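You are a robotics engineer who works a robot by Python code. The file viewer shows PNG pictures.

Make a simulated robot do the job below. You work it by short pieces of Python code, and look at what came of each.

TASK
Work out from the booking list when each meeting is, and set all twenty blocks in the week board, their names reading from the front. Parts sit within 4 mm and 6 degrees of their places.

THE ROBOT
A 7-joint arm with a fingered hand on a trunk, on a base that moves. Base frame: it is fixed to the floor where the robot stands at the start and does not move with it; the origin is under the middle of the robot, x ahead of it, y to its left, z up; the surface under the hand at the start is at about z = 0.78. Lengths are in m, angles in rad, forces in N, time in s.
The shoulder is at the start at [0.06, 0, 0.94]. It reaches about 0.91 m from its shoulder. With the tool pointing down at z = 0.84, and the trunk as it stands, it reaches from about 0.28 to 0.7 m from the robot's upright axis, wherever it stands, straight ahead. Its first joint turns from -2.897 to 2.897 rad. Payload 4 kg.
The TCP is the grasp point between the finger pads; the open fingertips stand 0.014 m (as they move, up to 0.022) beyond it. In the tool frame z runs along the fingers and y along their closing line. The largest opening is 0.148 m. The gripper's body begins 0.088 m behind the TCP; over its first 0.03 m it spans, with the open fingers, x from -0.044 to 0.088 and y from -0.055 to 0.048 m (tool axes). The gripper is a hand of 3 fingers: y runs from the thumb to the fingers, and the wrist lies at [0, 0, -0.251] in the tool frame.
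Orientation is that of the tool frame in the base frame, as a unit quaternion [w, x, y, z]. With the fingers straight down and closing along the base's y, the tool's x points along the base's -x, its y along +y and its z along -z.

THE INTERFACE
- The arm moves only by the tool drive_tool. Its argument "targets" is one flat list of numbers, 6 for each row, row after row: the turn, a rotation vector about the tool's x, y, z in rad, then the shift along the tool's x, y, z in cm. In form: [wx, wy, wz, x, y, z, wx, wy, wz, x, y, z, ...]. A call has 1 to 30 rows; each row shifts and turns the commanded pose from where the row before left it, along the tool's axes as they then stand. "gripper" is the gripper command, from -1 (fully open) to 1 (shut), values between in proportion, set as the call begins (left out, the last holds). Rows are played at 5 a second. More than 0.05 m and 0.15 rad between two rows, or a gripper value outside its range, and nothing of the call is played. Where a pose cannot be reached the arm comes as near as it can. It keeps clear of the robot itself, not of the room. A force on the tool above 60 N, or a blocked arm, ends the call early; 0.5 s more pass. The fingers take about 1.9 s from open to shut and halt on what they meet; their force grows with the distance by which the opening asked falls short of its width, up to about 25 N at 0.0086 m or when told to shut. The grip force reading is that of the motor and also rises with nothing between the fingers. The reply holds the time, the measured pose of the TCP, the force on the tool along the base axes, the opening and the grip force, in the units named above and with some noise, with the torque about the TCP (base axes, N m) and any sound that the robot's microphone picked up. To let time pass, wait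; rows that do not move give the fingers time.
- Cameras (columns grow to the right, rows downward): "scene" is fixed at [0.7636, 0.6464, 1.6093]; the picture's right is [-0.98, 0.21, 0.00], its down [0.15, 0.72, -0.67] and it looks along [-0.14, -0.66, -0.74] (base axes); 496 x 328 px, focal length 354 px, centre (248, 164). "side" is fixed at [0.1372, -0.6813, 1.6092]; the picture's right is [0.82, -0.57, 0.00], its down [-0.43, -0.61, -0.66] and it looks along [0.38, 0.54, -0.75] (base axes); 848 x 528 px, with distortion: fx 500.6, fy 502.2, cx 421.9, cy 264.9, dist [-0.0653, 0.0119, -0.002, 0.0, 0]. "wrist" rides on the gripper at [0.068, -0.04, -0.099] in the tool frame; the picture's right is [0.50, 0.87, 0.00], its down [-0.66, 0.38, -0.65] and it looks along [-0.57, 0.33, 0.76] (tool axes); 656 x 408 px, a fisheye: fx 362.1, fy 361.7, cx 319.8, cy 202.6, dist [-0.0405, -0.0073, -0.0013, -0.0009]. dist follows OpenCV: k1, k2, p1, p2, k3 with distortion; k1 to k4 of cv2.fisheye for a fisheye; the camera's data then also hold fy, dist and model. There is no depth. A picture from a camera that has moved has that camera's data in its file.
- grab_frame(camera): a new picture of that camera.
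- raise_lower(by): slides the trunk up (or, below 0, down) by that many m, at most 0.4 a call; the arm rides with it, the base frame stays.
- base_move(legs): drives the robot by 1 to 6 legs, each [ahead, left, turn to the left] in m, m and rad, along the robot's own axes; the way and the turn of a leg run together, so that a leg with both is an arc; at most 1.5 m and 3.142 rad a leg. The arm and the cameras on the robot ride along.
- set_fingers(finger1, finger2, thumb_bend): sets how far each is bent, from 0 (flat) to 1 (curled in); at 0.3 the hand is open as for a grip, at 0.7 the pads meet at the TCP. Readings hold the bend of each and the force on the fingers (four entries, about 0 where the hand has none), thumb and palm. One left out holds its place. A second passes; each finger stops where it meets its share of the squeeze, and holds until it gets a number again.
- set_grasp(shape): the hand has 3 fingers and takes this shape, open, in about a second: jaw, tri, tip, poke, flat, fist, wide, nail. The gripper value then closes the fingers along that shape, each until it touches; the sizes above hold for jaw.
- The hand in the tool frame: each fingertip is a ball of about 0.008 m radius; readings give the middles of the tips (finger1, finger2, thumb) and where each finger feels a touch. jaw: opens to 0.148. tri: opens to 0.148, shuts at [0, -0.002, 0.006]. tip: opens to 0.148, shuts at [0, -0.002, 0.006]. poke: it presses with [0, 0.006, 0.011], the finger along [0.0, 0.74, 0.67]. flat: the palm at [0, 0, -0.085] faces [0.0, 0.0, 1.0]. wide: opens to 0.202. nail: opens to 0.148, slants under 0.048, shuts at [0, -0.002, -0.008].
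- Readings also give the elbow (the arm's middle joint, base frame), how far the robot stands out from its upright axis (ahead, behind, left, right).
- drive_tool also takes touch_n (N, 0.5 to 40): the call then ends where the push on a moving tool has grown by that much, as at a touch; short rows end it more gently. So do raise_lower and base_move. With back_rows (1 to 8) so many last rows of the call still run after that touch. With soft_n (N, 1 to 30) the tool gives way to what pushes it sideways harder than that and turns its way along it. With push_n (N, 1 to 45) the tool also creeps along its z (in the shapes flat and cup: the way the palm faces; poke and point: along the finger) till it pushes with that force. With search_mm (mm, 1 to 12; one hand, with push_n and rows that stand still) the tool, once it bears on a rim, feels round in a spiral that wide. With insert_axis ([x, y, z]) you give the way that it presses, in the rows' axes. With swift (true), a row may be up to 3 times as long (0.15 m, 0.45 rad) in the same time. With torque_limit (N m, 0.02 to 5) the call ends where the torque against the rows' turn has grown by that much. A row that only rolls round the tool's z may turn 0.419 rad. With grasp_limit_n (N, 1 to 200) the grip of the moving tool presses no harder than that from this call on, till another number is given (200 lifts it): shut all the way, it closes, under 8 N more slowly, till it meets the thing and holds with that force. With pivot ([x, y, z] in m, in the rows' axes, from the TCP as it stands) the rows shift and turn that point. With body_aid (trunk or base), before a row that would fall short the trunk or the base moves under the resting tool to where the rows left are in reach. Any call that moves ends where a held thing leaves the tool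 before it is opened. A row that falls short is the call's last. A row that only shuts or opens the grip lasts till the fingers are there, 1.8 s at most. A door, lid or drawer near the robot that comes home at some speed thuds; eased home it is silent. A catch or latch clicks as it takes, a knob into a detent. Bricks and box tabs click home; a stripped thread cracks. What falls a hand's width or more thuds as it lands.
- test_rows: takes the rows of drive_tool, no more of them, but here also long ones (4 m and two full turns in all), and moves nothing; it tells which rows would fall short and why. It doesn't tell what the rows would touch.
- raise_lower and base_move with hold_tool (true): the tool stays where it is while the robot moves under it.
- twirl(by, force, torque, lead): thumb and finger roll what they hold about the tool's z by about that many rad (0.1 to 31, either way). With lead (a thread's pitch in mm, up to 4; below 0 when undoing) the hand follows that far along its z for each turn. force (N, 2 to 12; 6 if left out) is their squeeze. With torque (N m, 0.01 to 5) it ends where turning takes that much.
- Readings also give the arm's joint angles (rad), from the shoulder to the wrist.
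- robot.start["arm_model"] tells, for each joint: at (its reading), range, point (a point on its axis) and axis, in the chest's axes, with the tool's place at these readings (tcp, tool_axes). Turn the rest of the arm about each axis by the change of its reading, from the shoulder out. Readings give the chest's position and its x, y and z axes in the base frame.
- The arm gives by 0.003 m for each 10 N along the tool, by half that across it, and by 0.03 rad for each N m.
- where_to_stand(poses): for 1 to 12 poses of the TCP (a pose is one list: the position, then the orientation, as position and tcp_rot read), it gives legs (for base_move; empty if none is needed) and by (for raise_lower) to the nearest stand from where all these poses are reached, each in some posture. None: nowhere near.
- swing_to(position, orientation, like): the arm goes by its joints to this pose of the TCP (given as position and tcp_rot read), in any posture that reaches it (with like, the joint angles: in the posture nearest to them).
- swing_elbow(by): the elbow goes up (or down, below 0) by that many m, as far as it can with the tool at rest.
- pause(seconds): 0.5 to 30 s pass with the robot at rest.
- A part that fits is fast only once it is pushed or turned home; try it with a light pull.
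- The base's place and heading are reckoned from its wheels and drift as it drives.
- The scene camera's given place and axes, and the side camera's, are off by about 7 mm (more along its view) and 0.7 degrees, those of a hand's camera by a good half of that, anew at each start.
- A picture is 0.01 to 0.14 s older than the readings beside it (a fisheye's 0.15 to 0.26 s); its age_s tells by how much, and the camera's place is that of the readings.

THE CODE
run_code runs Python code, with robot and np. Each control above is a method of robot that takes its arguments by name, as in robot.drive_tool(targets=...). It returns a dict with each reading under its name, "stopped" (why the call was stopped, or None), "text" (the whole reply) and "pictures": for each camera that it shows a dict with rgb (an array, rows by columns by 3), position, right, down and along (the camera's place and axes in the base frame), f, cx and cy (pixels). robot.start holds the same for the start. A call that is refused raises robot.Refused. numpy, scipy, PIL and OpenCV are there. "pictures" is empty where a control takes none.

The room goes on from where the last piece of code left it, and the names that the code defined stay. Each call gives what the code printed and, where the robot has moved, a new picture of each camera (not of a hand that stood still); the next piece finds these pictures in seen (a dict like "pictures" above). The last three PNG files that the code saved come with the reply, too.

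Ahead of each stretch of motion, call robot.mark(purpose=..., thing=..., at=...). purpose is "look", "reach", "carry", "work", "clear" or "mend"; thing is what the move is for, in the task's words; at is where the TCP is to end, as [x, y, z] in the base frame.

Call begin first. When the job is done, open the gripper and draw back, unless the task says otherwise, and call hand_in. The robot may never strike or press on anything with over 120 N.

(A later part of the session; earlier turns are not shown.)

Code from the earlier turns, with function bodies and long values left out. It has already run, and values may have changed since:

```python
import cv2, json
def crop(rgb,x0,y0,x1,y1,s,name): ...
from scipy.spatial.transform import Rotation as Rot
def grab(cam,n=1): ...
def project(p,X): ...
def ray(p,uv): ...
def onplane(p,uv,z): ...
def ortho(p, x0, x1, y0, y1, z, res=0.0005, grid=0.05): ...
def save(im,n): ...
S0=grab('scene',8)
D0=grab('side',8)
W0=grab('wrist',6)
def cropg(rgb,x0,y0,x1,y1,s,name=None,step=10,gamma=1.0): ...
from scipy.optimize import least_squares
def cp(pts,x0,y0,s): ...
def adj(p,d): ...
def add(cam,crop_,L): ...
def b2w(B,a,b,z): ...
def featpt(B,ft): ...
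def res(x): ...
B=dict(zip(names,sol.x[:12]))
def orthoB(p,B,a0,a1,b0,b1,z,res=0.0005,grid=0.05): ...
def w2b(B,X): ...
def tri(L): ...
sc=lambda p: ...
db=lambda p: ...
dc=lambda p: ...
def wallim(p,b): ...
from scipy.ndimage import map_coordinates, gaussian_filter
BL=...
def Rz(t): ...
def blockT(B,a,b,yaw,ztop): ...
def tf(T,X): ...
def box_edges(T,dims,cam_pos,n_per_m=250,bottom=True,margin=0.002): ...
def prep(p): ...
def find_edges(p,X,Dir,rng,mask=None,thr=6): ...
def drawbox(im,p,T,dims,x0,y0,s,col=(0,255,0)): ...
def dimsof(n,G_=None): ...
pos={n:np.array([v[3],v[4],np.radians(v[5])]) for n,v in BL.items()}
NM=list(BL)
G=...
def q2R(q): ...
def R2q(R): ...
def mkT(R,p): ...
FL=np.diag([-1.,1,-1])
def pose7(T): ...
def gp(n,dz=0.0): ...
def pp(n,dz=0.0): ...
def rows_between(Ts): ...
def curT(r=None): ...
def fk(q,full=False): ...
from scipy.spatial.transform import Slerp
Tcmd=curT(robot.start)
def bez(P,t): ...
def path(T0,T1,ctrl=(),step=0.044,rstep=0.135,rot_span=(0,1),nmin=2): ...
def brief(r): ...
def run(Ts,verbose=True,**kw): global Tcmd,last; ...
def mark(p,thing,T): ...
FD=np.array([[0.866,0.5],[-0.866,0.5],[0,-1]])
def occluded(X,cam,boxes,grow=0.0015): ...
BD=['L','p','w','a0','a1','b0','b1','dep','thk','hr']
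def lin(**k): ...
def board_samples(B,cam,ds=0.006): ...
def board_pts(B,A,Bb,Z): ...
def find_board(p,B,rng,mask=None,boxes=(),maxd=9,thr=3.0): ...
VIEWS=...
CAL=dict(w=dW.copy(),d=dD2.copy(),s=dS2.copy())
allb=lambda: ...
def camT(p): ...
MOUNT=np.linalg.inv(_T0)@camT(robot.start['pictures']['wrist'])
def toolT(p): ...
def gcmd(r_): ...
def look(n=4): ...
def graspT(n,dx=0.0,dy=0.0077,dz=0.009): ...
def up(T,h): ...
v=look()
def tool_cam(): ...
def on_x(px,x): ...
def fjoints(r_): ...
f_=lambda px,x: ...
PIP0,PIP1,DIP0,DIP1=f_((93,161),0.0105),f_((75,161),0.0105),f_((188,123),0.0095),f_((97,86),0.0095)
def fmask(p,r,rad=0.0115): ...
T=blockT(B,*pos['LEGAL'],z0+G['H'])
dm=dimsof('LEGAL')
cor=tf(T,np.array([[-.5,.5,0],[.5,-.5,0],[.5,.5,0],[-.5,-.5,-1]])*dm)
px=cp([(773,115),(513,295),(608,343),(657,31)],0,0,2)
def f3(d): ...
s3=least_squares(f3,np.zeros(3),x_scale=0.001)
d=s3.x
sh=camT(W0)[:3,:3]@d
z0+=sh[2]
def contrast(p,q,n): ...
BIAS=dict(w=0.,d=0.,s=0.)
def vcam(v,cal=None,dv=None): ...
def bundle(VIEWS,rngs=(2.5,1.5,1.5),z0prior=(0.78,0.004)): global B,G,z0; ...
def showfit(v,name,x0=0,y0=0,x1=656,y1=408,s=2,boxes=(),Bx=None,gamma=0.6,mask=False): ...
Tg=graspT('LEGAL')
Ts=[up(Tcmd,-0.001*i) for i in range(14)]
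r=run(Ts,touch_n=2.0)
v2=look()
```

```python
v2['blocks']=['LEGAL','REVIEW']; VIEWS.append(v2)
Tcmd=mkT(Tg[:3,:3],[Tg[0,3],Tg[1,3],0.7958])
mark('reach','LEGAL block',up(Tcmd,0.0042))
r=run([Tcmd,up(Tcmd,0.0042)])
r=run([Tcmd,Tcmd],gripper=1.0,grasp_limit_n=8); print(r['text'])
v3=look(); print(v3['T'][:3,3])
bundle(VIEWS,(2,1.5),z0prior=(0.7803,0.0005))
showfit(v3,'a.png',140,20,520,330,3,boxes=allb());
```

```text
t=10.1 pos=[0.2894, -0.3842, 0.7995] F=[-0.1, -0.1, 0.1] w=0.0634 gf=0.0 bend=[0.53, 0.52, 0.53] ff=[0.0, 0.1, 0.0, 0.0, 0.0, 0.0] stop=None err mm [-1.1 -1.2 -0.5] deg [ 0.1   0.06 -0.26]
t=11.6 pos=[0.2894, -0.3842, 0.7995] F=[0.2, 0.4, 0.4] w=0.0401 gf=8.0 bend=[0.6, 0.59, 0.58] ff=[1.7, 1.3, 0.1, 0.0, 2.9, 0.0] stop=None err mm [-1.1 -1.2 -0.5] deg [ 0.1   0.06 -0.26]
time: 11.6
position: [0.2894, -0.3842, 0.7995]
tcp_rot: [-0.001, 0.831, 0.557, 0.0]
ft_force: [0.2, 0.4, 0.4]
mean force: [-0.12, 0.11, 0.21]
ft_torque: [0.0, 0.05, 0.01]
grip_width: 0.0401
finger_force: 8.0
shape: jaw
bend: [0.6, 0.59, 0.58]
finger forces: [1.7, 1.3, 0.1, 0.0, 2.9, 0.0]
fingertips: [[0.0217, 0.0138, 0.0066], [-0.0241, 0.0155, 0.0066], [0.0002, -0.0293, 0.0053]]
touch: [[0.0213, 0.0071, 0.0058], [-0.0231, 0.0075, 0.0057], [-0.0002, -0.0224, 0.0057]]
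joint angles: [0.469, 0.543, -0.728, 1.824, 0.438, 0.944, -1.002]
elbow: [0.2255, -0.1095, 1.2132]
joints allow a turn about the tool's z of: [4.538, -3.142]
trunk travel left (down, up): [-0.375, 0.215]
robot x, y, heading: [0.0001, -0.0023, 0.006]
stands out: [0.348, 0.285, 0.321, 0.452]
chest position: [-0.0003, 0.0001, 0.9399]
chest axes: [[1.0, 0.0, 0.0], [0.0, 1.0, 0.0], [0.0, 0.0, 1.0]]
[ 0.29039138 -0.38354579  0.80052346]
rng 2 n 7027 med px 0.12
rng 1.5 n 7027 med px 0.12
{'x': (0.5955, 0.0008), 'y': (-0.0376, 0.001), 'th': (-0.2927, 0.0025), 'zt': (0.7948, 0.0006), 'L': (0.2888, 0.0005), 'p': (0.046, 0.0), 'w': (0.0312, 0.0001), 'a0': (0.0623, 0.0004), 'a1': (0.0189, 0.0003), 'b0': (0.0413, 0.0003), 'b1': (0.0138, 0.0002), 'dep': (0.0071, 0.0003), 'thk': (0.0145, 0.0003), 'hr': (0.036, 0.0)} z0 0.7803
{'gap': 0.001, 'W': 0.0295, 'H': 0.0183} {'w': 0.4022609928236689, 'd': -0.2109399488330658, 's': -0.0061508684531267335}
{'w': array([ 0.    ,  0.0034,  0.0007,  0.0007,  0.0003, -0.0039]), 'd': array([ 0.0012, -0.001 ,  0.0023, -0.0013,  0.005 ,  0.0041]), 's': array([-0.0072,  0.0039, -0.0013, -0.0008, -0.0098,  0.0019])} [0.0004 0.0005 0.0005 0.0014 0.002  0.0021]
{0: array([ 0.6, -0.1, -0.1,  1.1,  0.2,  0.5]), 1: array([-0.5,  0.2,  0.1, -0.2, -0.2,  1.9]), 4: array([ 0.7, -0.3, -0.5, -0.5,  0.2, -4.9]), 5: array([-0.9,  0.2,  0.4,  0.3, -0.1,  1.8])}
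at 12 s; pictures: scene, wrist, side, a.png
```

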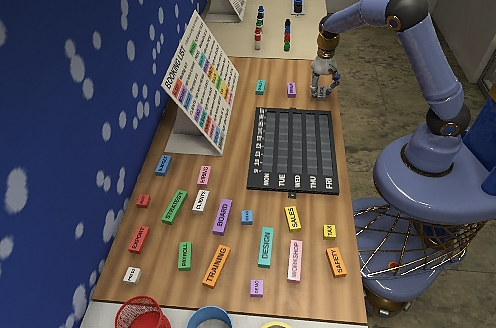

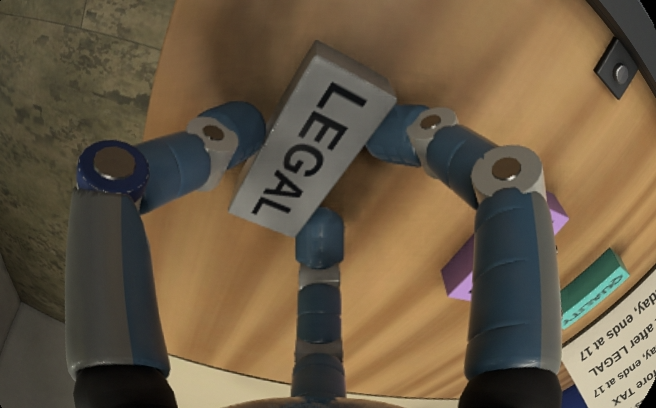

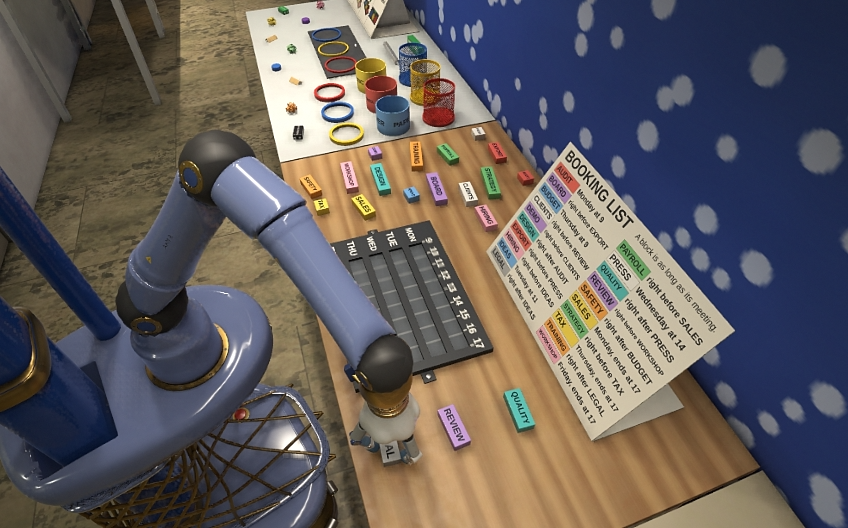

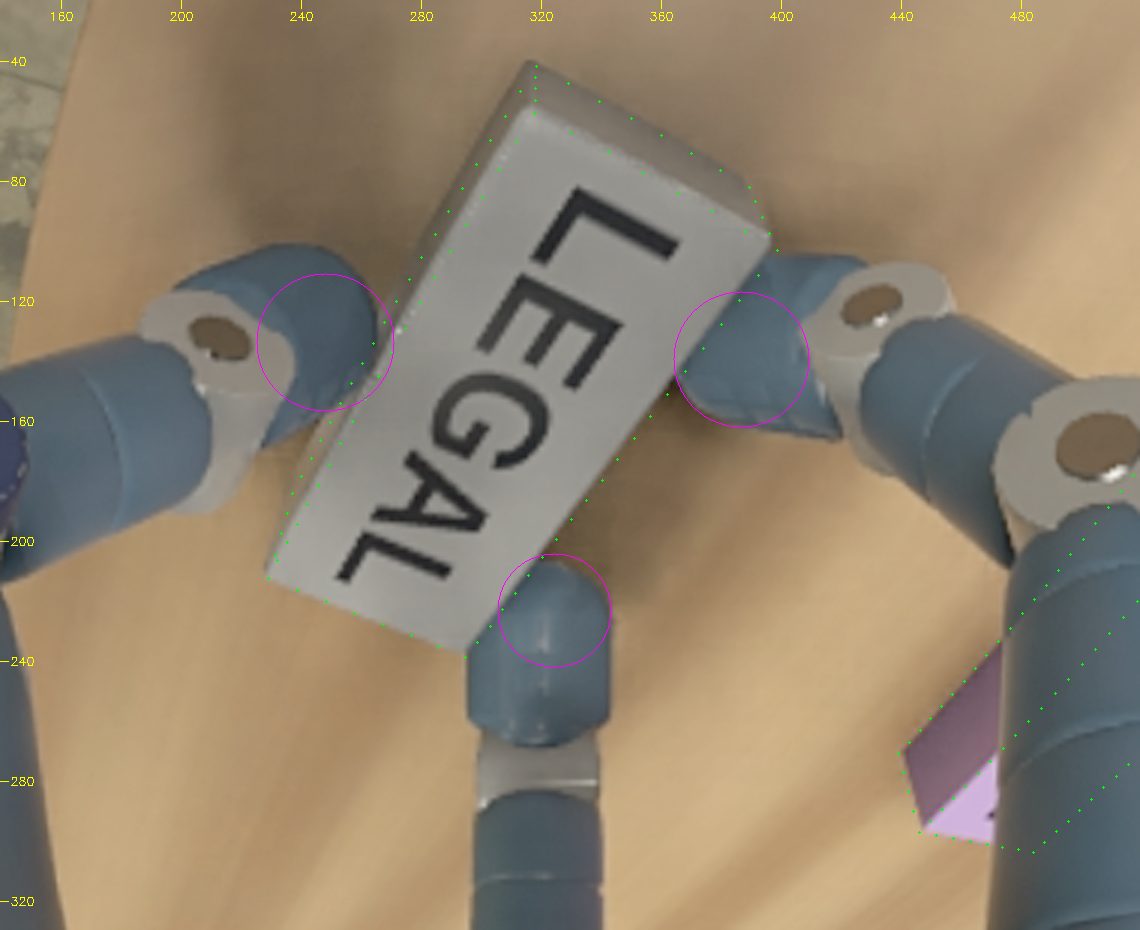

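```python
def topcolor(p,T,dm,mask=None):
    u,w=np.meshgrid(np.linspace(-.45,.45,25),np.linspace(-.42,.42,13)); uv=project(p,tf(T,np.c_[u.ravel()*dm[0],w.ravel()*dm[1],0*u.ravel()])).round().astype(int)
    h,wd=p['rgb'].shape[:2]; uv=uv[(uv[:,0]>=0)&(uv[:,0]<wd)&(uv[:,1]>=0)&(uv[:,1]<h)]
    if mask is not None and (~mask[uv[:,1],uv[:,0]]).sum()>20: uv=uv[~mask[uv[:,1],uv[:,0]]]
    c=prep(p)[uv[:,1],uv[:,0]]; g=c.sum(1); return np.median(c[g>=np.percentile(g,35)],0)
def top_edges(p,T,dm,rng,mask,boxes=()):
    U=[];Dd=[];No=[]
    for ax in(0,1):
        for s in(-1,1):
            for t in np.linspace(-.5+.0015/dm[ax],.5-.0015/dm[ax],max(8,int(dm[ax]*500))):
                u=np.zeros(3);u[ax]=t;u[1-ax]=s/2;U.append(u);Dd.append(np.eye(3)[ax]);No.append(np.eye(3)[1-ax]*s)
    U,Dd,No=map(np.array,(U,Dd,No)); X=tf(T,U*dm); im=prep(p); uv=project(p,X); col=topcolor(p,T,dm,mask)
    t=project(p,X+Dd@T[:3,:3].T*0.0005)-uv; t/=np.linalg.norm(t,axis=1,keepdims=True); n=np.c_[-t[:,1],t[:,0]]
    n*=np.sign(((project(p,X+No@T[:3,:3].T*0.0005)-uv)*n).sum(1))[:,None]
    ss=np.arange(-rng-3,rng+3.01,0.25); prof=0
    for k in(-1,0,1):
        q=uv[:,None]+ss[None,:,None]*n[:,None]+k*t[:,None]
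        prof=prof+np.stack([map_coordinates(im[...,ch],[q[...,1],q[...,0]],order=1,mode='nearest') for ch in range(3)],-1)/3
    P=12; sh=lambda k: prof[:,P+k:prof.shape[1]-P+k]; s=ss[P:-P]
    g=np.linalg.norm(sh(2)-sh(-2),axis=2); din=np.linalg.norm(sh(-10)-col,axis=2); dout=np.linalg.norm(sh(7)-col,axis=2)
    loc=np.zeros_like(g,bool); loc[:,1:-1]=(g[:,1:-1]>=g[:,2:])&(g[:,1:-1]>=g[:,:-2])
    sc_=np.sqrt(g)*(dout>din)*np.exp(-0.5*(din/35)**2)*np.exp(-0.5*(s/(0.9*rng))**2)*loc; j=sc_.argmax(1); i=np.arange(len(j))
    w=np.maximum(g-0.75*g[i,j][:,None],0)*(np.abs(s[None]-s[j][:,None])<=1.0); off=(w*s).sum(1)/(w.sum(1)+1e-9)
    h,wd=im.shape[:2]; ok=(g[i,j]>5)&(sc_[i,j]>0.3)&(uv[:,0]>4)&(uv[:,0]<wd-5)&(uv[:,1]>4)&(uv[:,1]<h-5)
    if mask is not None: ok&=~mask[np.clip(uv[:,1].round().astype(int),0,h-1),np.clip(uv[:,0].round().astype(int),0,wd-1)]
    if len(boxes): ok&=~occluded(X,p['position'],boxes)
    q=(uv+off[:,None]*n)[ok]; return U[ok],q,n[ok],contrast(p,q,n[ok])
def dT(x): return mkT(Rot.from_rotvec(x[3:]).as_matrix(),x[:3])
def gn(f,x,npr,n=4,c=1.5):
    for it in range(n):
        r0=f(x); J=np.stack([(f(x+1e-6*e)-r0)/1e-6 for e in np.eye(len(x))],1); w=1/(1+(r0/c)**2); w[len(w)-npr:]=1
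        Hh=J.T@(J*w[:,None]); x=x-np.linalg.solve(Hh,J.T@(w*r0))
    return x,f(x)[:-npr],np.sqrt(np.diag(np.linalg.inv(Hh)))
def fit_box(p,T0,dm,sig,mask=None,rngs=(8,4,2,1.5),boxes=(),sides=True):
    x=np.zeros(6); sig=np.array(sig)
    for k,rng in enumerate(rngs):
        T=T0@dT(x); U,q,n,ct=top_edges(p,T,dm,rng,mask,boxes); wt=np.ones(len(U))
        if sides and rng<=2:
            U2,Dd,K=box_edges(T,dm,p['position'],400); X=tf(T,U2*dm); q2,n2,ok=find_edges(p,X,Dd@T[:3,:3].T,rng,mask); ok&=(U2[:,2]<-0.01)
            Ut=U2.copy(); Ut[:,2]=0; ok&=np.abs(((project(p,tf(T,Ut*dm))-q2)*n2).sum(1))>4.0 
            if len(boxes): ok&=~occluded(X,p['position'],boxes)
            U=np.r_[U,U2[ok]];q=np.r_[q,q2[ok]];n=np.r_[n,n2[ok]];ct=np.r_[ct,contrast(p,q2[ok],n2[ok])];wt=np.r_[wt,np.full(ok.sum(),0.6)]
        f=lambda x: np.r_[(((project(p,tf(T0@dT(x),U*dm))-q)*n).sum(1)-BIAS['w']*ct)*wt/0.4,2.5*x/sig]
        x,r0,sd=gn(f,x,6,c=max(1.5,rng*0.8))
    return T0@dT(x),x,dict(n=len(r0),med=round(float(np.median(abs(r0))*0.4),2),out=round(float(np.mean(abs(r0)>2.5)),2),sd=(sd*2.5e3).round(1))
def hand_cam(v):
    p=tool_cam(); p['rgb']=v['p']['rgb']; p['_im']=prep(v['p']); return p
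def cam_at(v,T):
    p=hand_cam(v); R=T[:3,:3]; p['position']=tf(T,p['position']); p['right'],p['down'],p['along']=R@p['right'],R@p['down'],R@p['along']; return p
def tipmask(v):  # fingers, but not their tips' inner parts, which a held block hides anyway
    return fmask(v['p'],v['r'],0.009)
def fit_tool(v,T0,sig,boxes=(),held=None,rngs=(6,3,2,1.5),maxd=0.33):
    """the tool's pose in the board's world from the board's edges"""
    x=np.zeros(6); sig=np.array(sig); m=fmask(v['p'],v['r'])
    for rng in rngs:
        T=T0@dT(x); p=cam_at(v,T); bx=list(boxes)+([(T@held[0],held[1])] if held else [])
        e=find_board(p,B,rng,m,bx,maxd); X=board_pts(B,e['A'],e['B'],e['Z']); ct=contrast(p,e['q'],e['n'])*(e['pol']!=2)
        f=lambda x: np.r_[(((project(cam_at(v,T0@dT(x)),X)-e['q'])*e['n']).sum(1)-BIAS['w']*ct)*e['w']/0.4,3*x/sig]
        x,r0,sd=gn(f,x,6,c=max(1.5,rng*0.8))
    return T0@dT(x),x,dict(n=len(r0),med=round(float(np.median(abs(r0))*0.4),2),out=round(float(np.mean(abs(r0)>2.5)),2),sd=(sd*3e3).round(1))
placed={}
def slotT(n,da=0.,db=0.,h=0.):
    hh,r_,s=BL[n][:3]; return blockT(B,B['L']/2+(s-13+hh/2)*0.036+da,r_*B['p']+B['w']/2+db,0,B['zt']-B['dep']+G['H']+h)
def world_boxes(skip=None): return [((placed[n] if n in placed else blockT(B,*pos[n],z0+G['H'])),dimsof(n)) for n in NM if n!=skip]
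fmt=lambda x:np.r_[x[:3]*1000,np.degrees(x[3:])].round(2)
n='LEGAL'
Th0=np.linalg.inv(Tcmd)@blockT(B,*pos[n],z0+G['H'])
HELD,x,info=fit_box(hand_cam(v3),Th0,dimsof(n),[.003,.003,.001,.02,.02,.04],tipmask(v3)); print(fmt(x),info,HELD.round(4))
HOV=0.021
Tp=slotT(n,h=HOV)@np.linalg.inv(HELD); Tp=mkT(slotT(n)[:3,:3]@FL,Tp[:3,3])
Ts=path(Tcmd,Tp,ctrl=[Tcmd[:3,3]+[0,0,0.09],Tp[:3,3]+[0,0,0.05]],rot_span=(0.1,0.9),step=0.04)
print(len(Ts),np.array([w2b(B,T[:3,3]) for T in Ts]).round(3))
mark('carry','LEGAL block',up(Tp,-0.018))
r=run(Ts); print(r['fingertips'],r.get('touch'))
v4=look()
H2,x,info=fit_box(hand_cam(v4),HELD,dimsof(n),[.002,.002,.001,.04,.04,.04],tipmask(v4)); print('held',fmt(x),info)
Tw,x,info=fit_tool(v4,Tcmd,[.002,.002,.001,.005,.005,.008],world_boxes(n),(H2,dimsof(n))); print('tool',fmt(x),info)
def showhand(v,Tw,boxes,name,x0=60,y0=0,x1=620,y1=340,s=2.5,gamma=0.6):
    p=cam_at(v,Tw); im=cropg(p['rgb'],x0,y0,x1,y1,s,None,40,gamma)
    A,Bb,Z,d,pol=board_samples(B,p['position'],0.004); X=board_pts(B,A,Bb,Z); X=X[((X-p['position'])@p['along']>0.02)&~occluded(X,p['position'],boxes,0)]
    for u,w in project(p,X): cv2.circle(im,(int(round((u-x0+0.5)*s-0.5)),int(round((w-y0+0.5)*s-0.5))),1,(255,60,60),-1)
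    for T,dm in boxes:
        if (T[:3,3]-p['position'])@p['along']>0.03 and np.linalg.norm(T[:3,3]-p['position'])<0.3: drawbox(im,p,T,dm,x0,y0,s)
    save(im,name)
showhand(v4,Tw,world_boxes(n)+[(Tw@H2,dimsof(n))],'a.png')
E_=np.linalg.inv(slotT(n))@Tw@H2; print('block in slot frame',fmt(np.r_[E_[:3,3],Rot.from_matrix(E_[:3,:3]).as_rotvec()]))
```

```text
[-1.52 -1.2   0.16 -0.9  -0.42  0.64] {'n': 89, 'med': 0.1, 'out': 0.0, 'sd': array([0.1, 0.1, 0.3, 7.8, 5.9, 3. ])} [[-0.9999  0.013   0.0075  0.0021]
 [ 0.0131  0.9998  0.0156 -0.0087]
 [-0.0073  0.0157 -0.9998  0.0013]
 [ 0.      0.      0.      1.    ]]
12 [[0.419 0.192 0.8  ]
 [0.418 0.192 0.809]
 [0.405 0.185 0.831]
 [0.375 0.17  0.85 ]
 [0.341 0.153 0.86 ]
 [0.307 0.135 0.865]
 [0.272 0.117 0.867]
 [0.237 0.099 0.866]
 [0.202 0.082 0.861]
 [0.169 0.064 0.851]
 [0.149 0.054 0.837]
 [0.147 0.053 0.828]]
t=14.2 pos=[0.5026, -0.1628, 0.8256] F=[-0.4, 0.0, 0.9] w=0.0369 gf=7.8 bend=[0.63, 0.63, 0.59] ff=[4.3, 3.8, 0.0, 0.0, 8.2, 0.0] stop=None err mm [-0.  -0.1 -2.8] deg [-0.25 -0.04 -0.07]
[[0.0183, 0.0129, 0.0041], [-0.0176, 0.0129, 0.0047], [0.0001, -0.0287, 0.0062]] [[0.0178, 0.0083, 0.0036], [-0.0175, 0.008, 0.0051], [-0.0003, -0.021, 0.0067]]
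held [ 0.25  0.37  0.53  2.78  0.59 -0.92] {'n': 85, 'med': 0.13, 'out': 0.01, 'sd': array([0.2, 0.1, 0.4, 8.5, 6.4, 2.9])}
tool [-0.22  1.46 -0.69  0.08 -0.36  0.07] {'n': 349, 'med': 0.13, 'out': 0.01, 'sd': array([0.1, 0.1, 0.1, 1. , 1. , 0.8])}
block in slot frame [ 0.57  1.8  22.34  1.8  -0.19 -0.24]
at 14 s; pictures: scene, wrist, side, a.png
```

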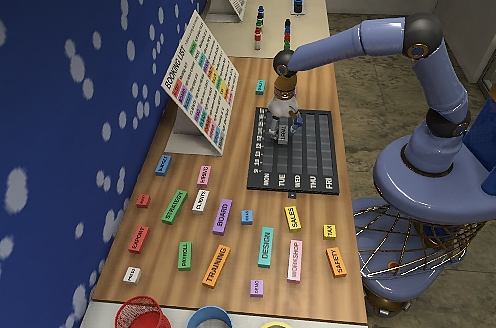

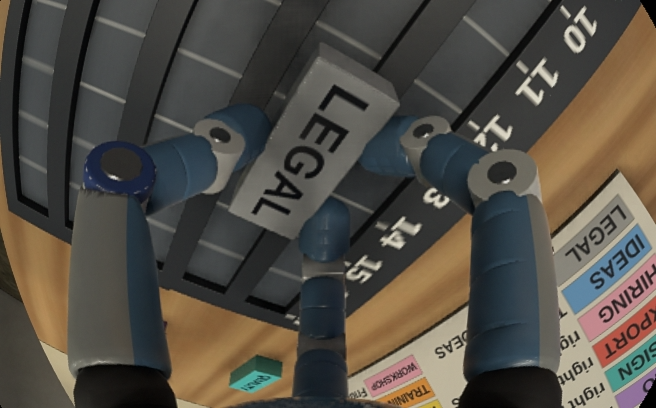

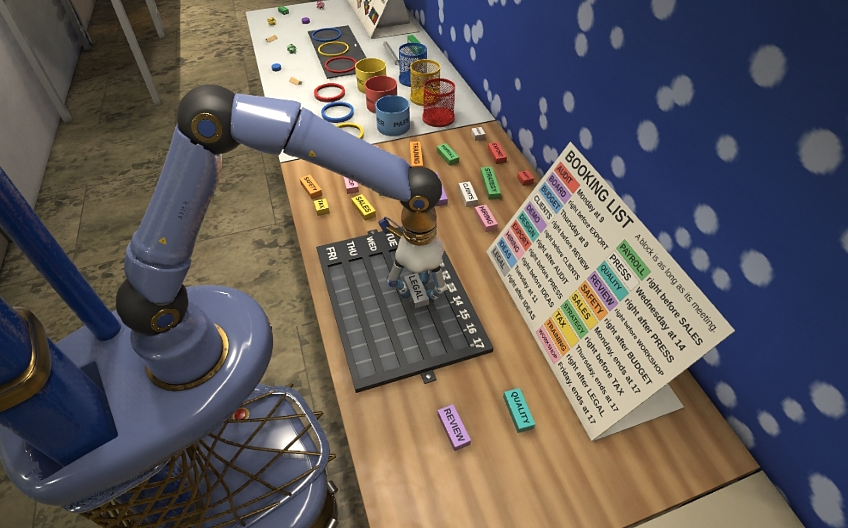

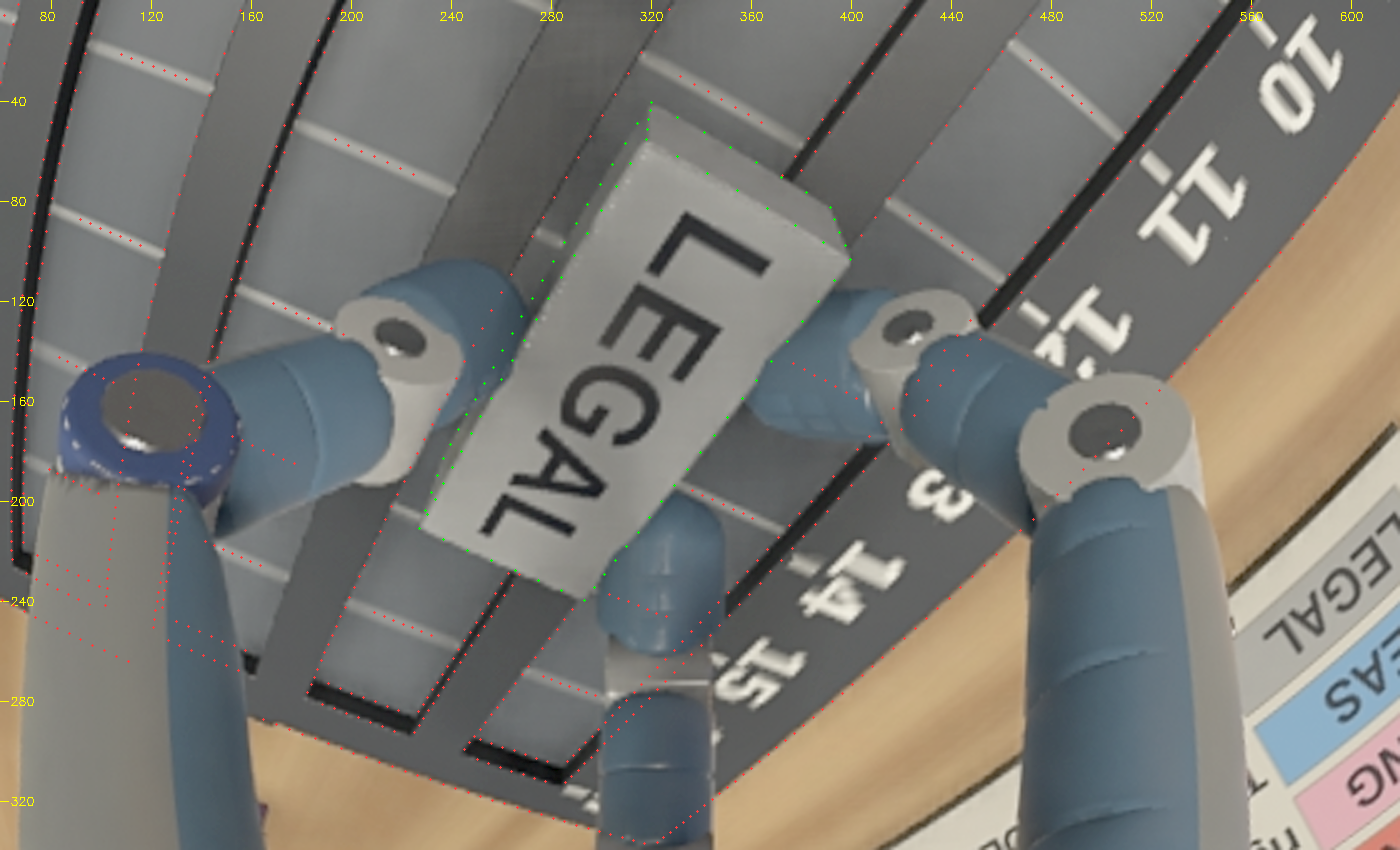

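```python
print('cam pose - cmd',fmt(np.r_[v4['T'][:3,3]-Tcmd[:3,3],Rot.from_matrix(v4['T'][:3,:3]@Tcmd[:3,:3].T).as_rotvec()]))
print('vis pose - cmd',fmt(np.r_[Tw[:3,3]-Tcmd[:3,3],Rot.from_matrix(Tw[:3,:3]@Tcmd[:3,:3].T).as_rotvec()]))
D_=np.linalg.inv(v4['T'])@Tw; v4['dv']=np.r_[D_[:3,3],Rot.from_matrix(D_[:3,:3]).as_rotvec()]
v4['occ']=[(Tw@H2,dimsof(n))]; VIEWS.append(v4)
bundle(VIEWS,(2,1.5),z0prior=(0.7803,0.0005))
H2,x,info=fit_box(hand_cam(v4),HELD,dimsof(n),[.002,.002,.001,.04,.04,.04],tipmask(v4)); print('held',fmt(x),info)
Tw,x,info=fit_tool(v4,Tcmd,[.002,.002,.001,.005,.005,.008],world_boxes(n),(H2,dimsof(n))); print('tool',fmt(x),info)
def rel(A,Bq): E_=np.linalg.inv(A)@Bq; return fmt(np.r_[E_[:3,3],Rot.from_matrix(E_[:3,:3]).as_rotvec()])
print('block in slot frame',rel(slotT(n),Tw@H2))
showhand(v4,Tw,world_boxes(n)+[(Tw@H2,dimsof(n))],'a.png',200,0,460,200,5)
```

```text
cam pose - cmd [ 0.9   1.65 -1.63 -0.13  0.05  0.01]
vis pose - cmd [ 1.34 -0.63  0.69 -0.32  0.18 -0.07]
rng 2 n 7391 med px 0.12
rng 1.5 n 7369 med px 0.12
{'x': (0.5949, 0.0006), 'y': (-0.0359, 0.0006), 'th': (-0.2886, 0.0017), 'zt': (0.7945, 0.0006), 'L': (0.2888, 0.0004), 'p': (0.046, 0.0), 'w': (0.0312, 0.0001), 'a0': (0.0624, 0.0004), 'a1': (0.019, 0.0002), 'b0': (0.0412, 0.0002), 'b1': (0.0138, 0.0002), 'dep': (0.0069, 0.0002), 'thk': (0.0143, 0.0003), 'hr': (0.036, 0.0)} z0 0.7802
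{'gap': 0.0008, 'W': 0.0296, 'H': 0.0183} {'w': 0.32441882529542326, 'd': -0.2325137706712326, 's': -0.009680208012323258}
{'w': array([ 0.0002,  0.0039,  0.0003,  0.0006,  0.0018, -0.0069]), 'd': array([ 0.0027, -0.0018,  0.0026, -0.0014,  0.0024,  0.001 ]), 's': array([-0.004 ,  0.0048, -0.0024, -0.0012, -0.0119, -0.0014])} [0.0004 0.0005 0.0005 0.0012 0.0015 0.0016]
{0: array([ 0.6,  0.1,  0.4,  0.6,  1.3, -0.2]), 1: array([-0.5, -0. ,  0.4, -0.5,  1.1,  1.6]), 4: array([ 1.1, -0.4, -0.2, -0.3,  0.8, -5.3]), 5: array([-0.5,  0.2,  0.9,  0.4,  0. ,  1.9]), 6: array([-0.8,  0.2, -1.5,  0.8, -3.2,  0.4])}
held [ 0.45  0.79  0.94  2.73  0.54 -0.73] {'n': 86, 'med': 0.12, 'out': 0.01, 'sd': array([0.2, 0.1, 0.4, 8.5, 6.4, 2.9])}
tool [ 1.    0.55  0.14  0.05 -0.34  0.02] {'n': 347, 'med': 0.11, 'out': 0.01, 'sd': array([0.1, 0.1, 0.1, 1. , 1. , 0.8])}
block in slot frame [ 0.76  1.88 22.02  1.79 -0.21 -0.23]
at 14 s; pictures: a.png
```

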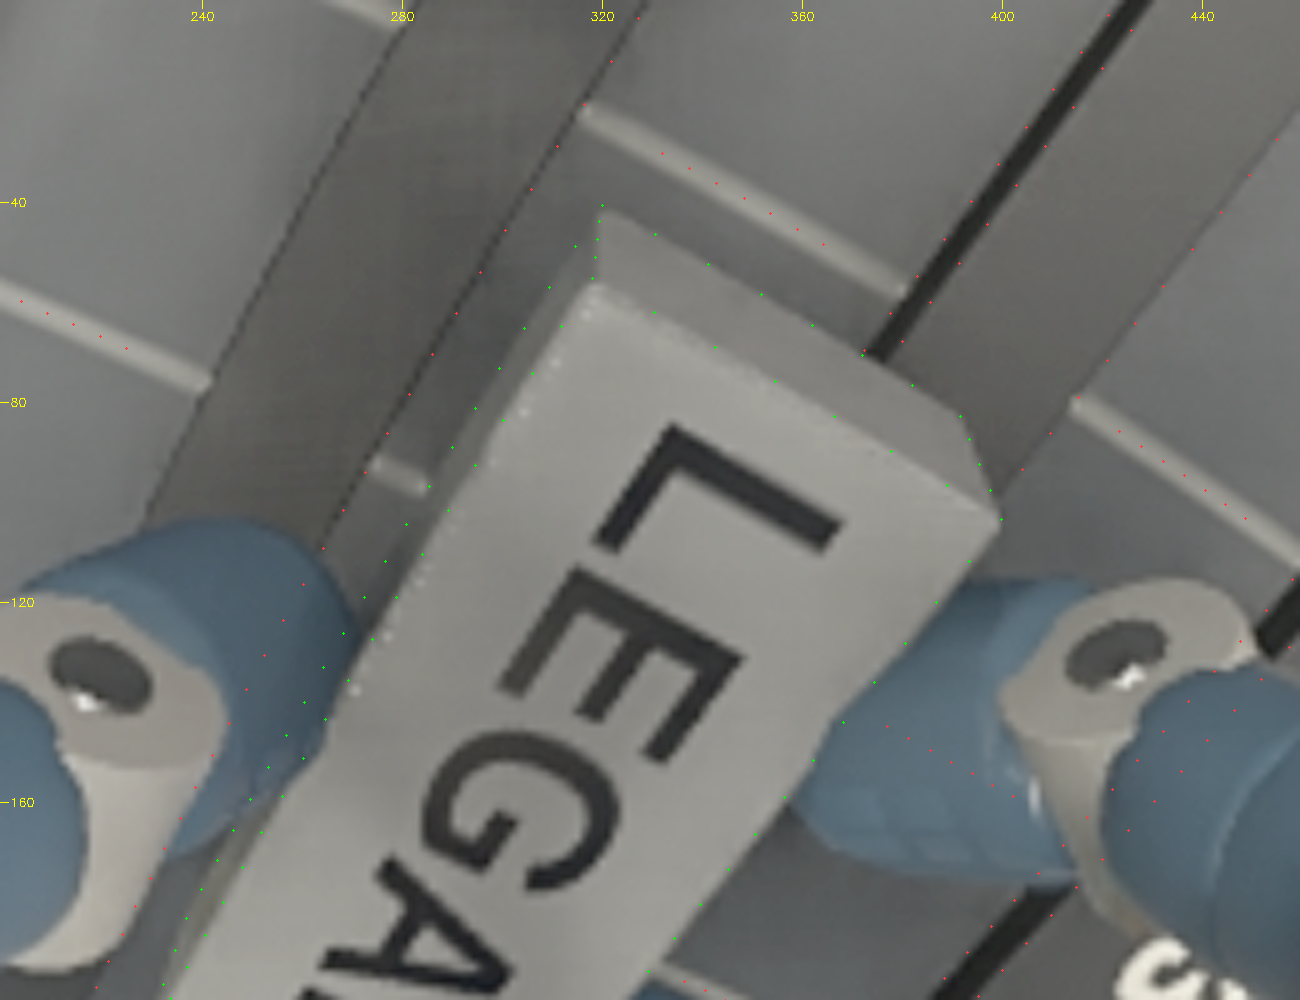

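```python
def lerpT(A,Bq,t):
    return mkT(Slerp([0,1],Rot.from_matrix([A[:3,:3],Bq[:3,:3]]))(t).as_matrix(),A[:3,3]*(1-t)+Bq[:3,3]*t)
def insert_path(T0,n,Hd,hend,da=0.,db=0.):
    Te=slotT(n,da,db,hend)@np.linalg.inv(Hd); h0=T0[2,3]-Te[2,3]+hend
    hs=[h0-0.001,h0-0.0035,h0-0.0075]
    while hs[-1]-0.004>0.008: hs.append(hs[-1]-0.004)
    k=max(1,int(np.ceil((hs[-1]-hend)/0.002))); hs+=list(np.linspace(hs[-1],hend,k+1)[1:])
    Ts=[T0]
    for i,h in enumerate(hs):
        T=lerpT(T0,Te,[0.65,1][i] if i<2 else 1); T[2,3]=Te[2,3]+h-hend; Ts.append(T)
    return Ts
Tcmd=Tw.copy()
Ts=insert_path(Tcmd,n,H2,0.002); print(np.array([rel(slotT(n),T@H2) for T in Ts]))
mark('carry','LEGAL block',Ts[-1])
r=run(Ts,touch_n=2.0); print(r.get('touch'))
v5=look()
H3,x,info=fit_box(hand_cam(v5),H2,dimsof(n),[.002,.002,.001,.04,.04,.04],tipmask(v5),sides=False); print('held',fmt(x),info)
Tw,x,info=fit_tool(v5,Ts[-1],[.002,.002,.003,.005,.005,.008],world_boxes(n),(H3,dimsof(n))); print('tool',fmt(x),info)
print('block in slot frame',rel(slotT(n),Tw@H3))
showhand(v5,Tw,world_boxes(n)+[(Tw@H3,dimsof(n))],'a.png',180,10,480,290,4)
```

```text
[[ 0.76  1.88 22.02  1.79 -0.21 -0.23]
 [ 0.27  0.66 21.18  0.63 -0.07 -0.08]
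 [-0.    0.   18.77 -0.    0.    0.  ]
 [-0.    0.   14.77 -0.    0.    0.  ]
 [-0.    0.   10.77 -0.    0.    0.  ]
 [-0.    0.    9.02 -0.    0.    0.  ]
 [-0.    0.    7.26 -0.    0.    0.  ]
 [-0.    0.    5.51 -0.    0.    0.  ]
 [-0.    0.    3.75 -0.    0.    0.  ]
 [-0.    0.    2.   -0.    0.    0.  ]]
t=16.7 pos=[0.5008, -0.1614, 0.8089] F=[0.5, 0.5, 1.6] w=0.0368 gf=8.1 bend=[0.63, 0.63, 0.59] ff=[4.3, 4.5, 0.1, 0.1, 8.7, 0.0] stop=stopped in row 9: the force on the tool changed by as much as was asked; the commanded pose now lies on the row's line, as far along as the tool got err mm [-1.1 -0.8  0.9] deg [ 0.18 -0.08  0.13]
[[0.0176, 0.0078, 0.0049], [-0.0184, 0.0077, 0.0061], [-0.0007, -0.0229, 0.0061]]
held [-0.21 -0.11  0.28  0.27 -0.12  0.27] {'n': 63, 'med': 0.11, 'out': 0.02, 'sd': array([ 0.2,  0.1,  0.5, 15. ,  7.7,  3. ])}
tool [-0.17  0.17 -0.14 -0.01  0.24 -0.25] {'n': 341, 'med': 0.13, 'out': 0.0, 'sd': array([0.1, 0.1, 0.1, 0.9, 0.9, 0.7])}
block in slot frame [-0.01  0.05  2.41  0.28  0.13  0.51]
at 17 s; pictures: scene, wrist, side, a.png
```

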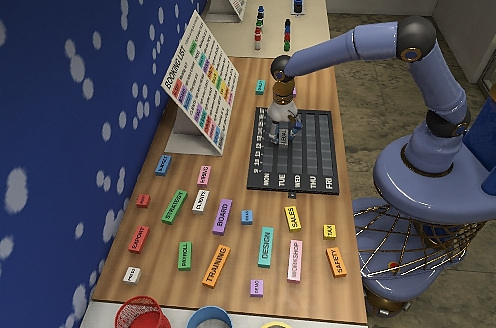

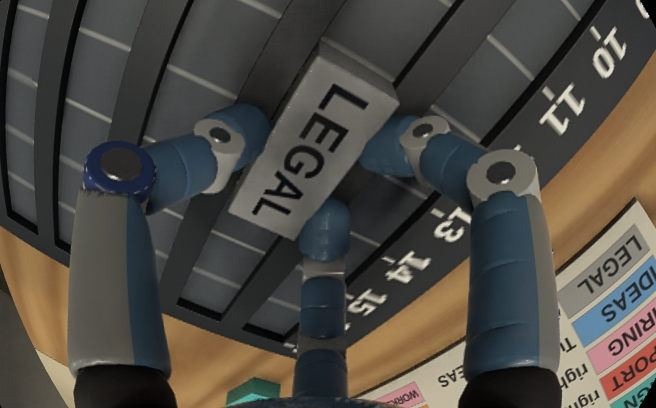

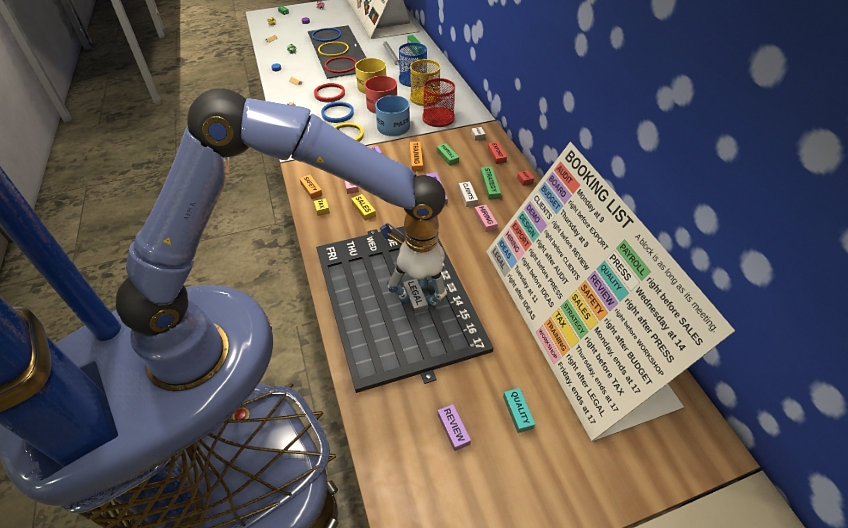

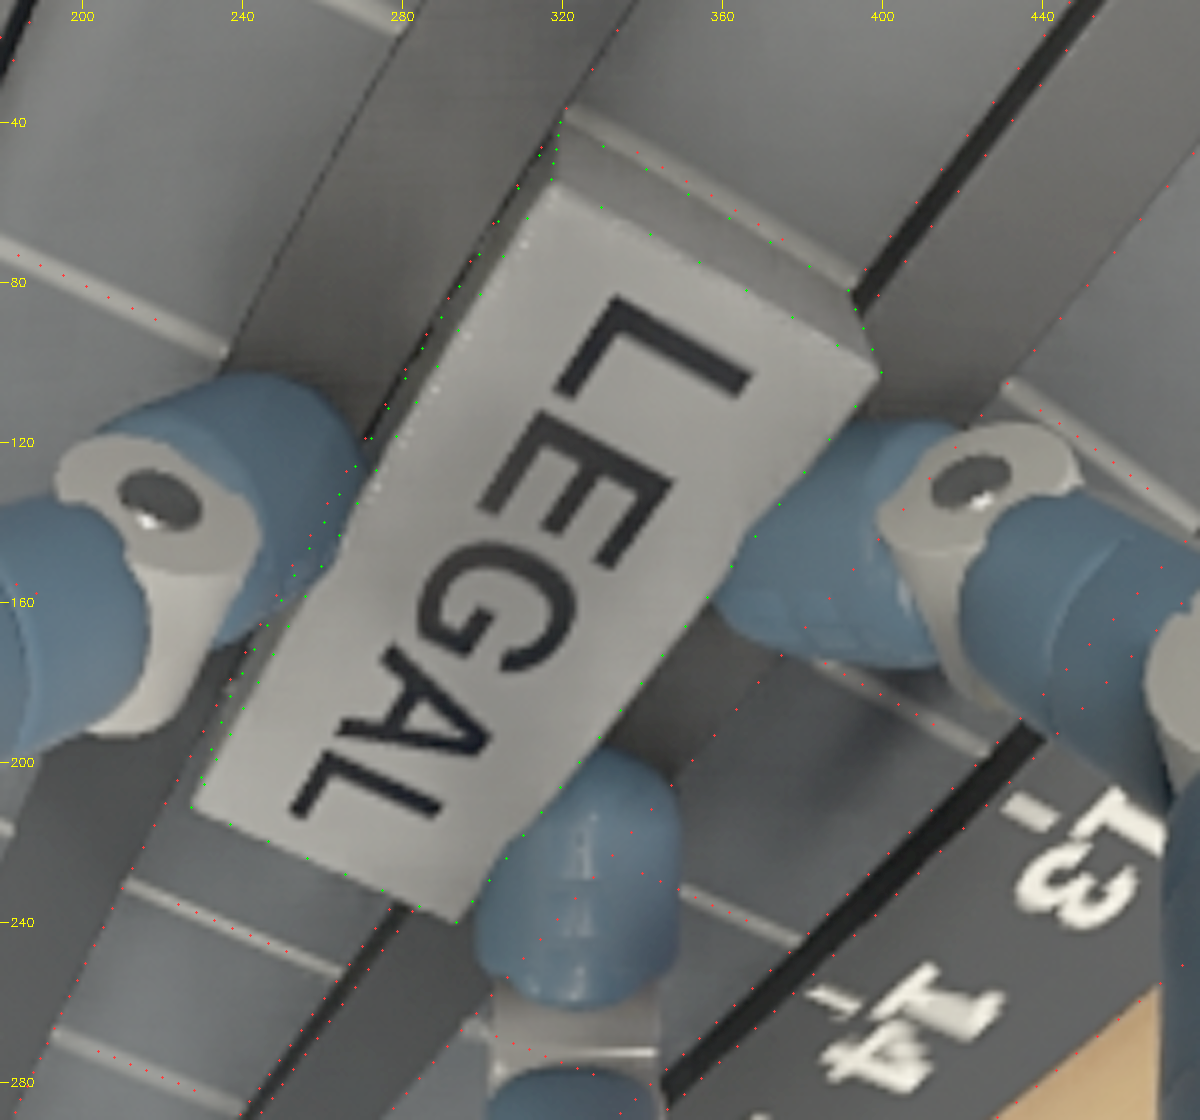

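```python
Tcmd=Tw.copy()
Tl=up(Tcmd,0.025); Ts=[Tcmd,Tcmd]+path(Tcmd,Tl,step=0.012)[1:]
mark('clear','LEGAL block',Tl)
r=run(Ts,gripper=gcmd(0.034)); print(r['fingertips'])
v6=look()
placed[n]=slotT(n)
Tw,x,info=fit_tool(v6,Tcmd,[.002,.002,.002,.005,.005,.008],world_boxes()); print('tool',fmt(x),info)
Tb,x,info=fit_box(cam_at(v6,Tw),slotT(n),dimsof(n),[.002,.002,.003,.04,.04,.04],fmask(v6['p'],v6['r']),sides=False); print('placed',fmt(x),info)
placed[n]=Tb
showhand(v6,Tw,world_boxes(),'a.png',180,0,480,260,4)
```

```text
t=18.9 pos=[0.5007, -0.162, 0.8328] F=[0.2, 0.2, -0.6] w=0.0516 gf=0.0 bend=[0.56, 0.56, 0.56] ff=[0.0, 0.0, 0.1, 0.1, 0.0, 0.0] stop=None err mm [-1.3 -1.2 -0.3] deg [-0.05 -0.   -0.11]
[[0.0302, 0.0174, 0.0062], [-0.0296, 0.0172, 0.0061], [-0.0003, -0.0341, 0.0063]]
tool [-0.68  0.    1.03 -0.01  0.01 -0.01] {'n': 378, 'med': 0.12, 'out': 0.0, 'sd': array([0.1, 0.1, 0.1, 1. , 1. , 0.8])}
placed [-0.52 -0.46  0.1  -0.24 -0.08  0.08] {'n': 85, 'med': 0.09, 'out': 0.0, 'sd': array([ 0.2,  0.1,  0.6, 17.6,  9.5,  3.2])}
at 19 s; pictures: scene, wrist, side, a.png
```

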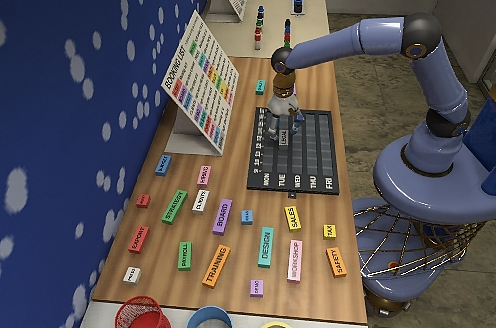

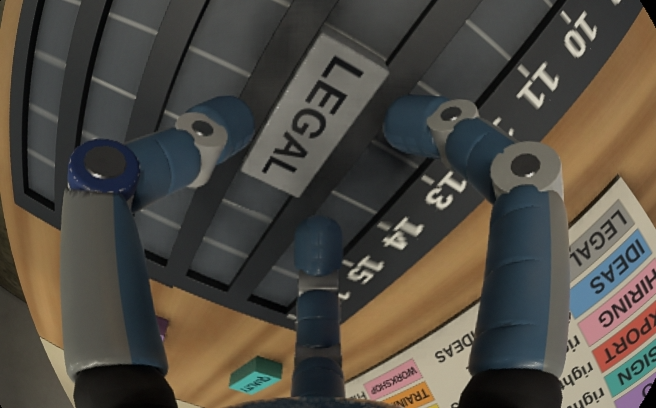

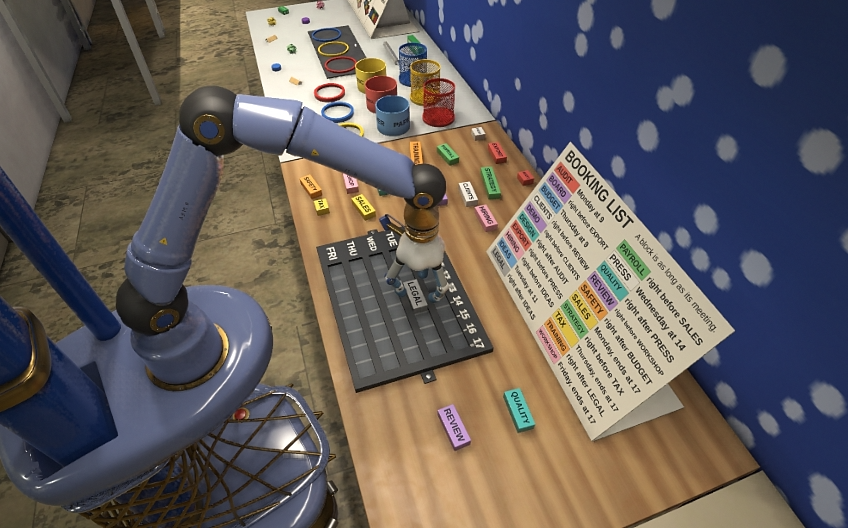

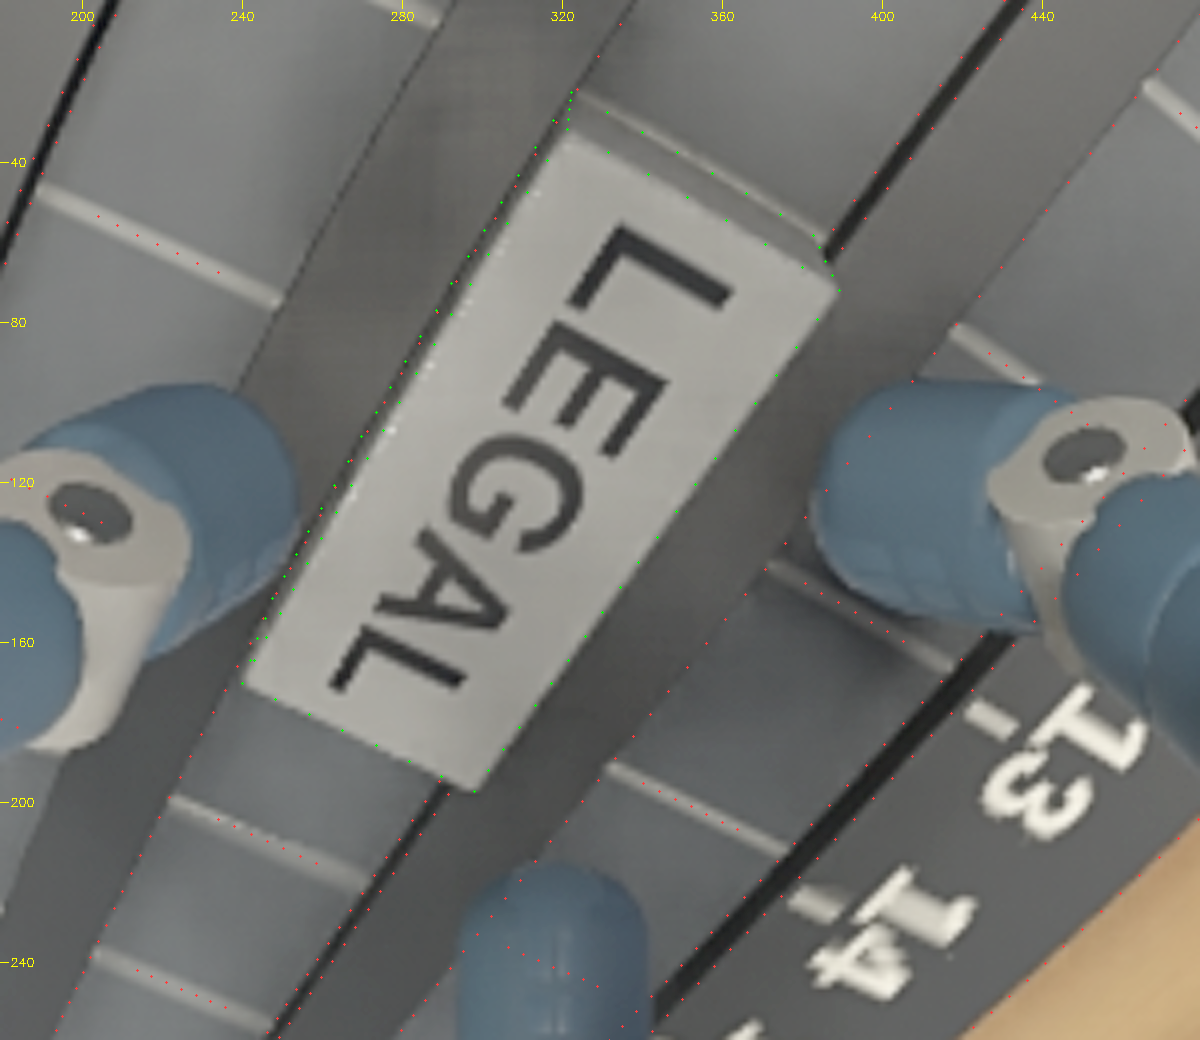

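```python
print(H3[:3,3],Tw[:3,3]-Tcmd[:3,3])
Tcmd=Tw.copy()
def offs(dx=0.,dy=-0.0077,dz=0.0025): return mkT(FL,[dx,dy,dz])   # block's top middle in the tool frame
def tableT(n): return blockT(B,*pos[n],z0+G['H'])
def arc(T0,T1,h0=0.06,h1=0.05,**k):
    d=np.linalg.norm((T1[:3,3]-T0[:3,3])[:2]); f=min(1,0.5+d/0.5)
    return path(T0,T1,ctrl=[T0[:3,3]+[0,0,h0*f],T1[:3,3]+[0,0,h1*f]],**k)
def reachable(Ts):
    t=robot.test_rows(targets=rows_between(Ts))['text']
    if not t.startswith('every row'): raise RuntimeError(t)
def reach(n,Hn=None,rpre=0.039,hov=0.03,h0=0.04,h1=0.05,Ts=None):
    global HN
    HN=offs() if Hn is None else Hn
    Tg=tableT(n)@np.linalg.inv(HN); Ts=Ts or arc(Tcmd,up(Tg,hov),h0,h1,rot_span=(0.05,0.9)); reachable(Ts)
    mark('reach',n+' block',Tg); run(Ts,**({'gripper':gcmd(rpre)} if rpre else {}))
    return see_block(n)
def see_block(n,name='a.png'):
    global VB,TBK
    VB=look(); p=cam_at(VB,Tcmd)
    TBK,x,info=fit_box(p,tableT(n),dimsof(n),[.005,.005,.001,.005,.005,.05],fmask(VB['p'],VB['r'],0.0105),rngs=(12,6,3,2,1.5),boxes=world_boxes(n))
    print('seen',n,fmt(x),info)
    showhand(VB,Tcmd,world_boxes(n)+[(TBK,dimsof(n))],name,160,0,480,280,2.5); return x,info
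def level(T):
    yaw=np.arctan2(T[1,0],T[0,0]); return mkT(Rz(yaw),T[:3,3])
n='SALES'; reach(n);
```

```text
[ 0.00184989 -0.00804978  0.00006745] [-0.00021938 -0.00064007 -0.00102674]
t=21.4 pos=[0.5564, 0.1443, 0.8337] F=[0.2, -0.6, -1.0] w=0.0607 gf=0.0 bend=[0.53, 0.53, 0.53] ff=[0.0, 0.0, 0.0, 0.0, 0.0, 0.0] stop=None err mm [-1.8 -0.7  2.7] deg [ 0.08  0.08 -0.3 ]
seen SALES [ 0.91  0.94 -1.4  -0.1   0.08  0.41] {'n': 137, 'med': 0.08, 'out': 0.0, 'sd': array([0.1, 0.1, 0.3, 4.3, 4.1, 2.6])}
at 21 s; pictures: scene, wrist, side, a.png
```

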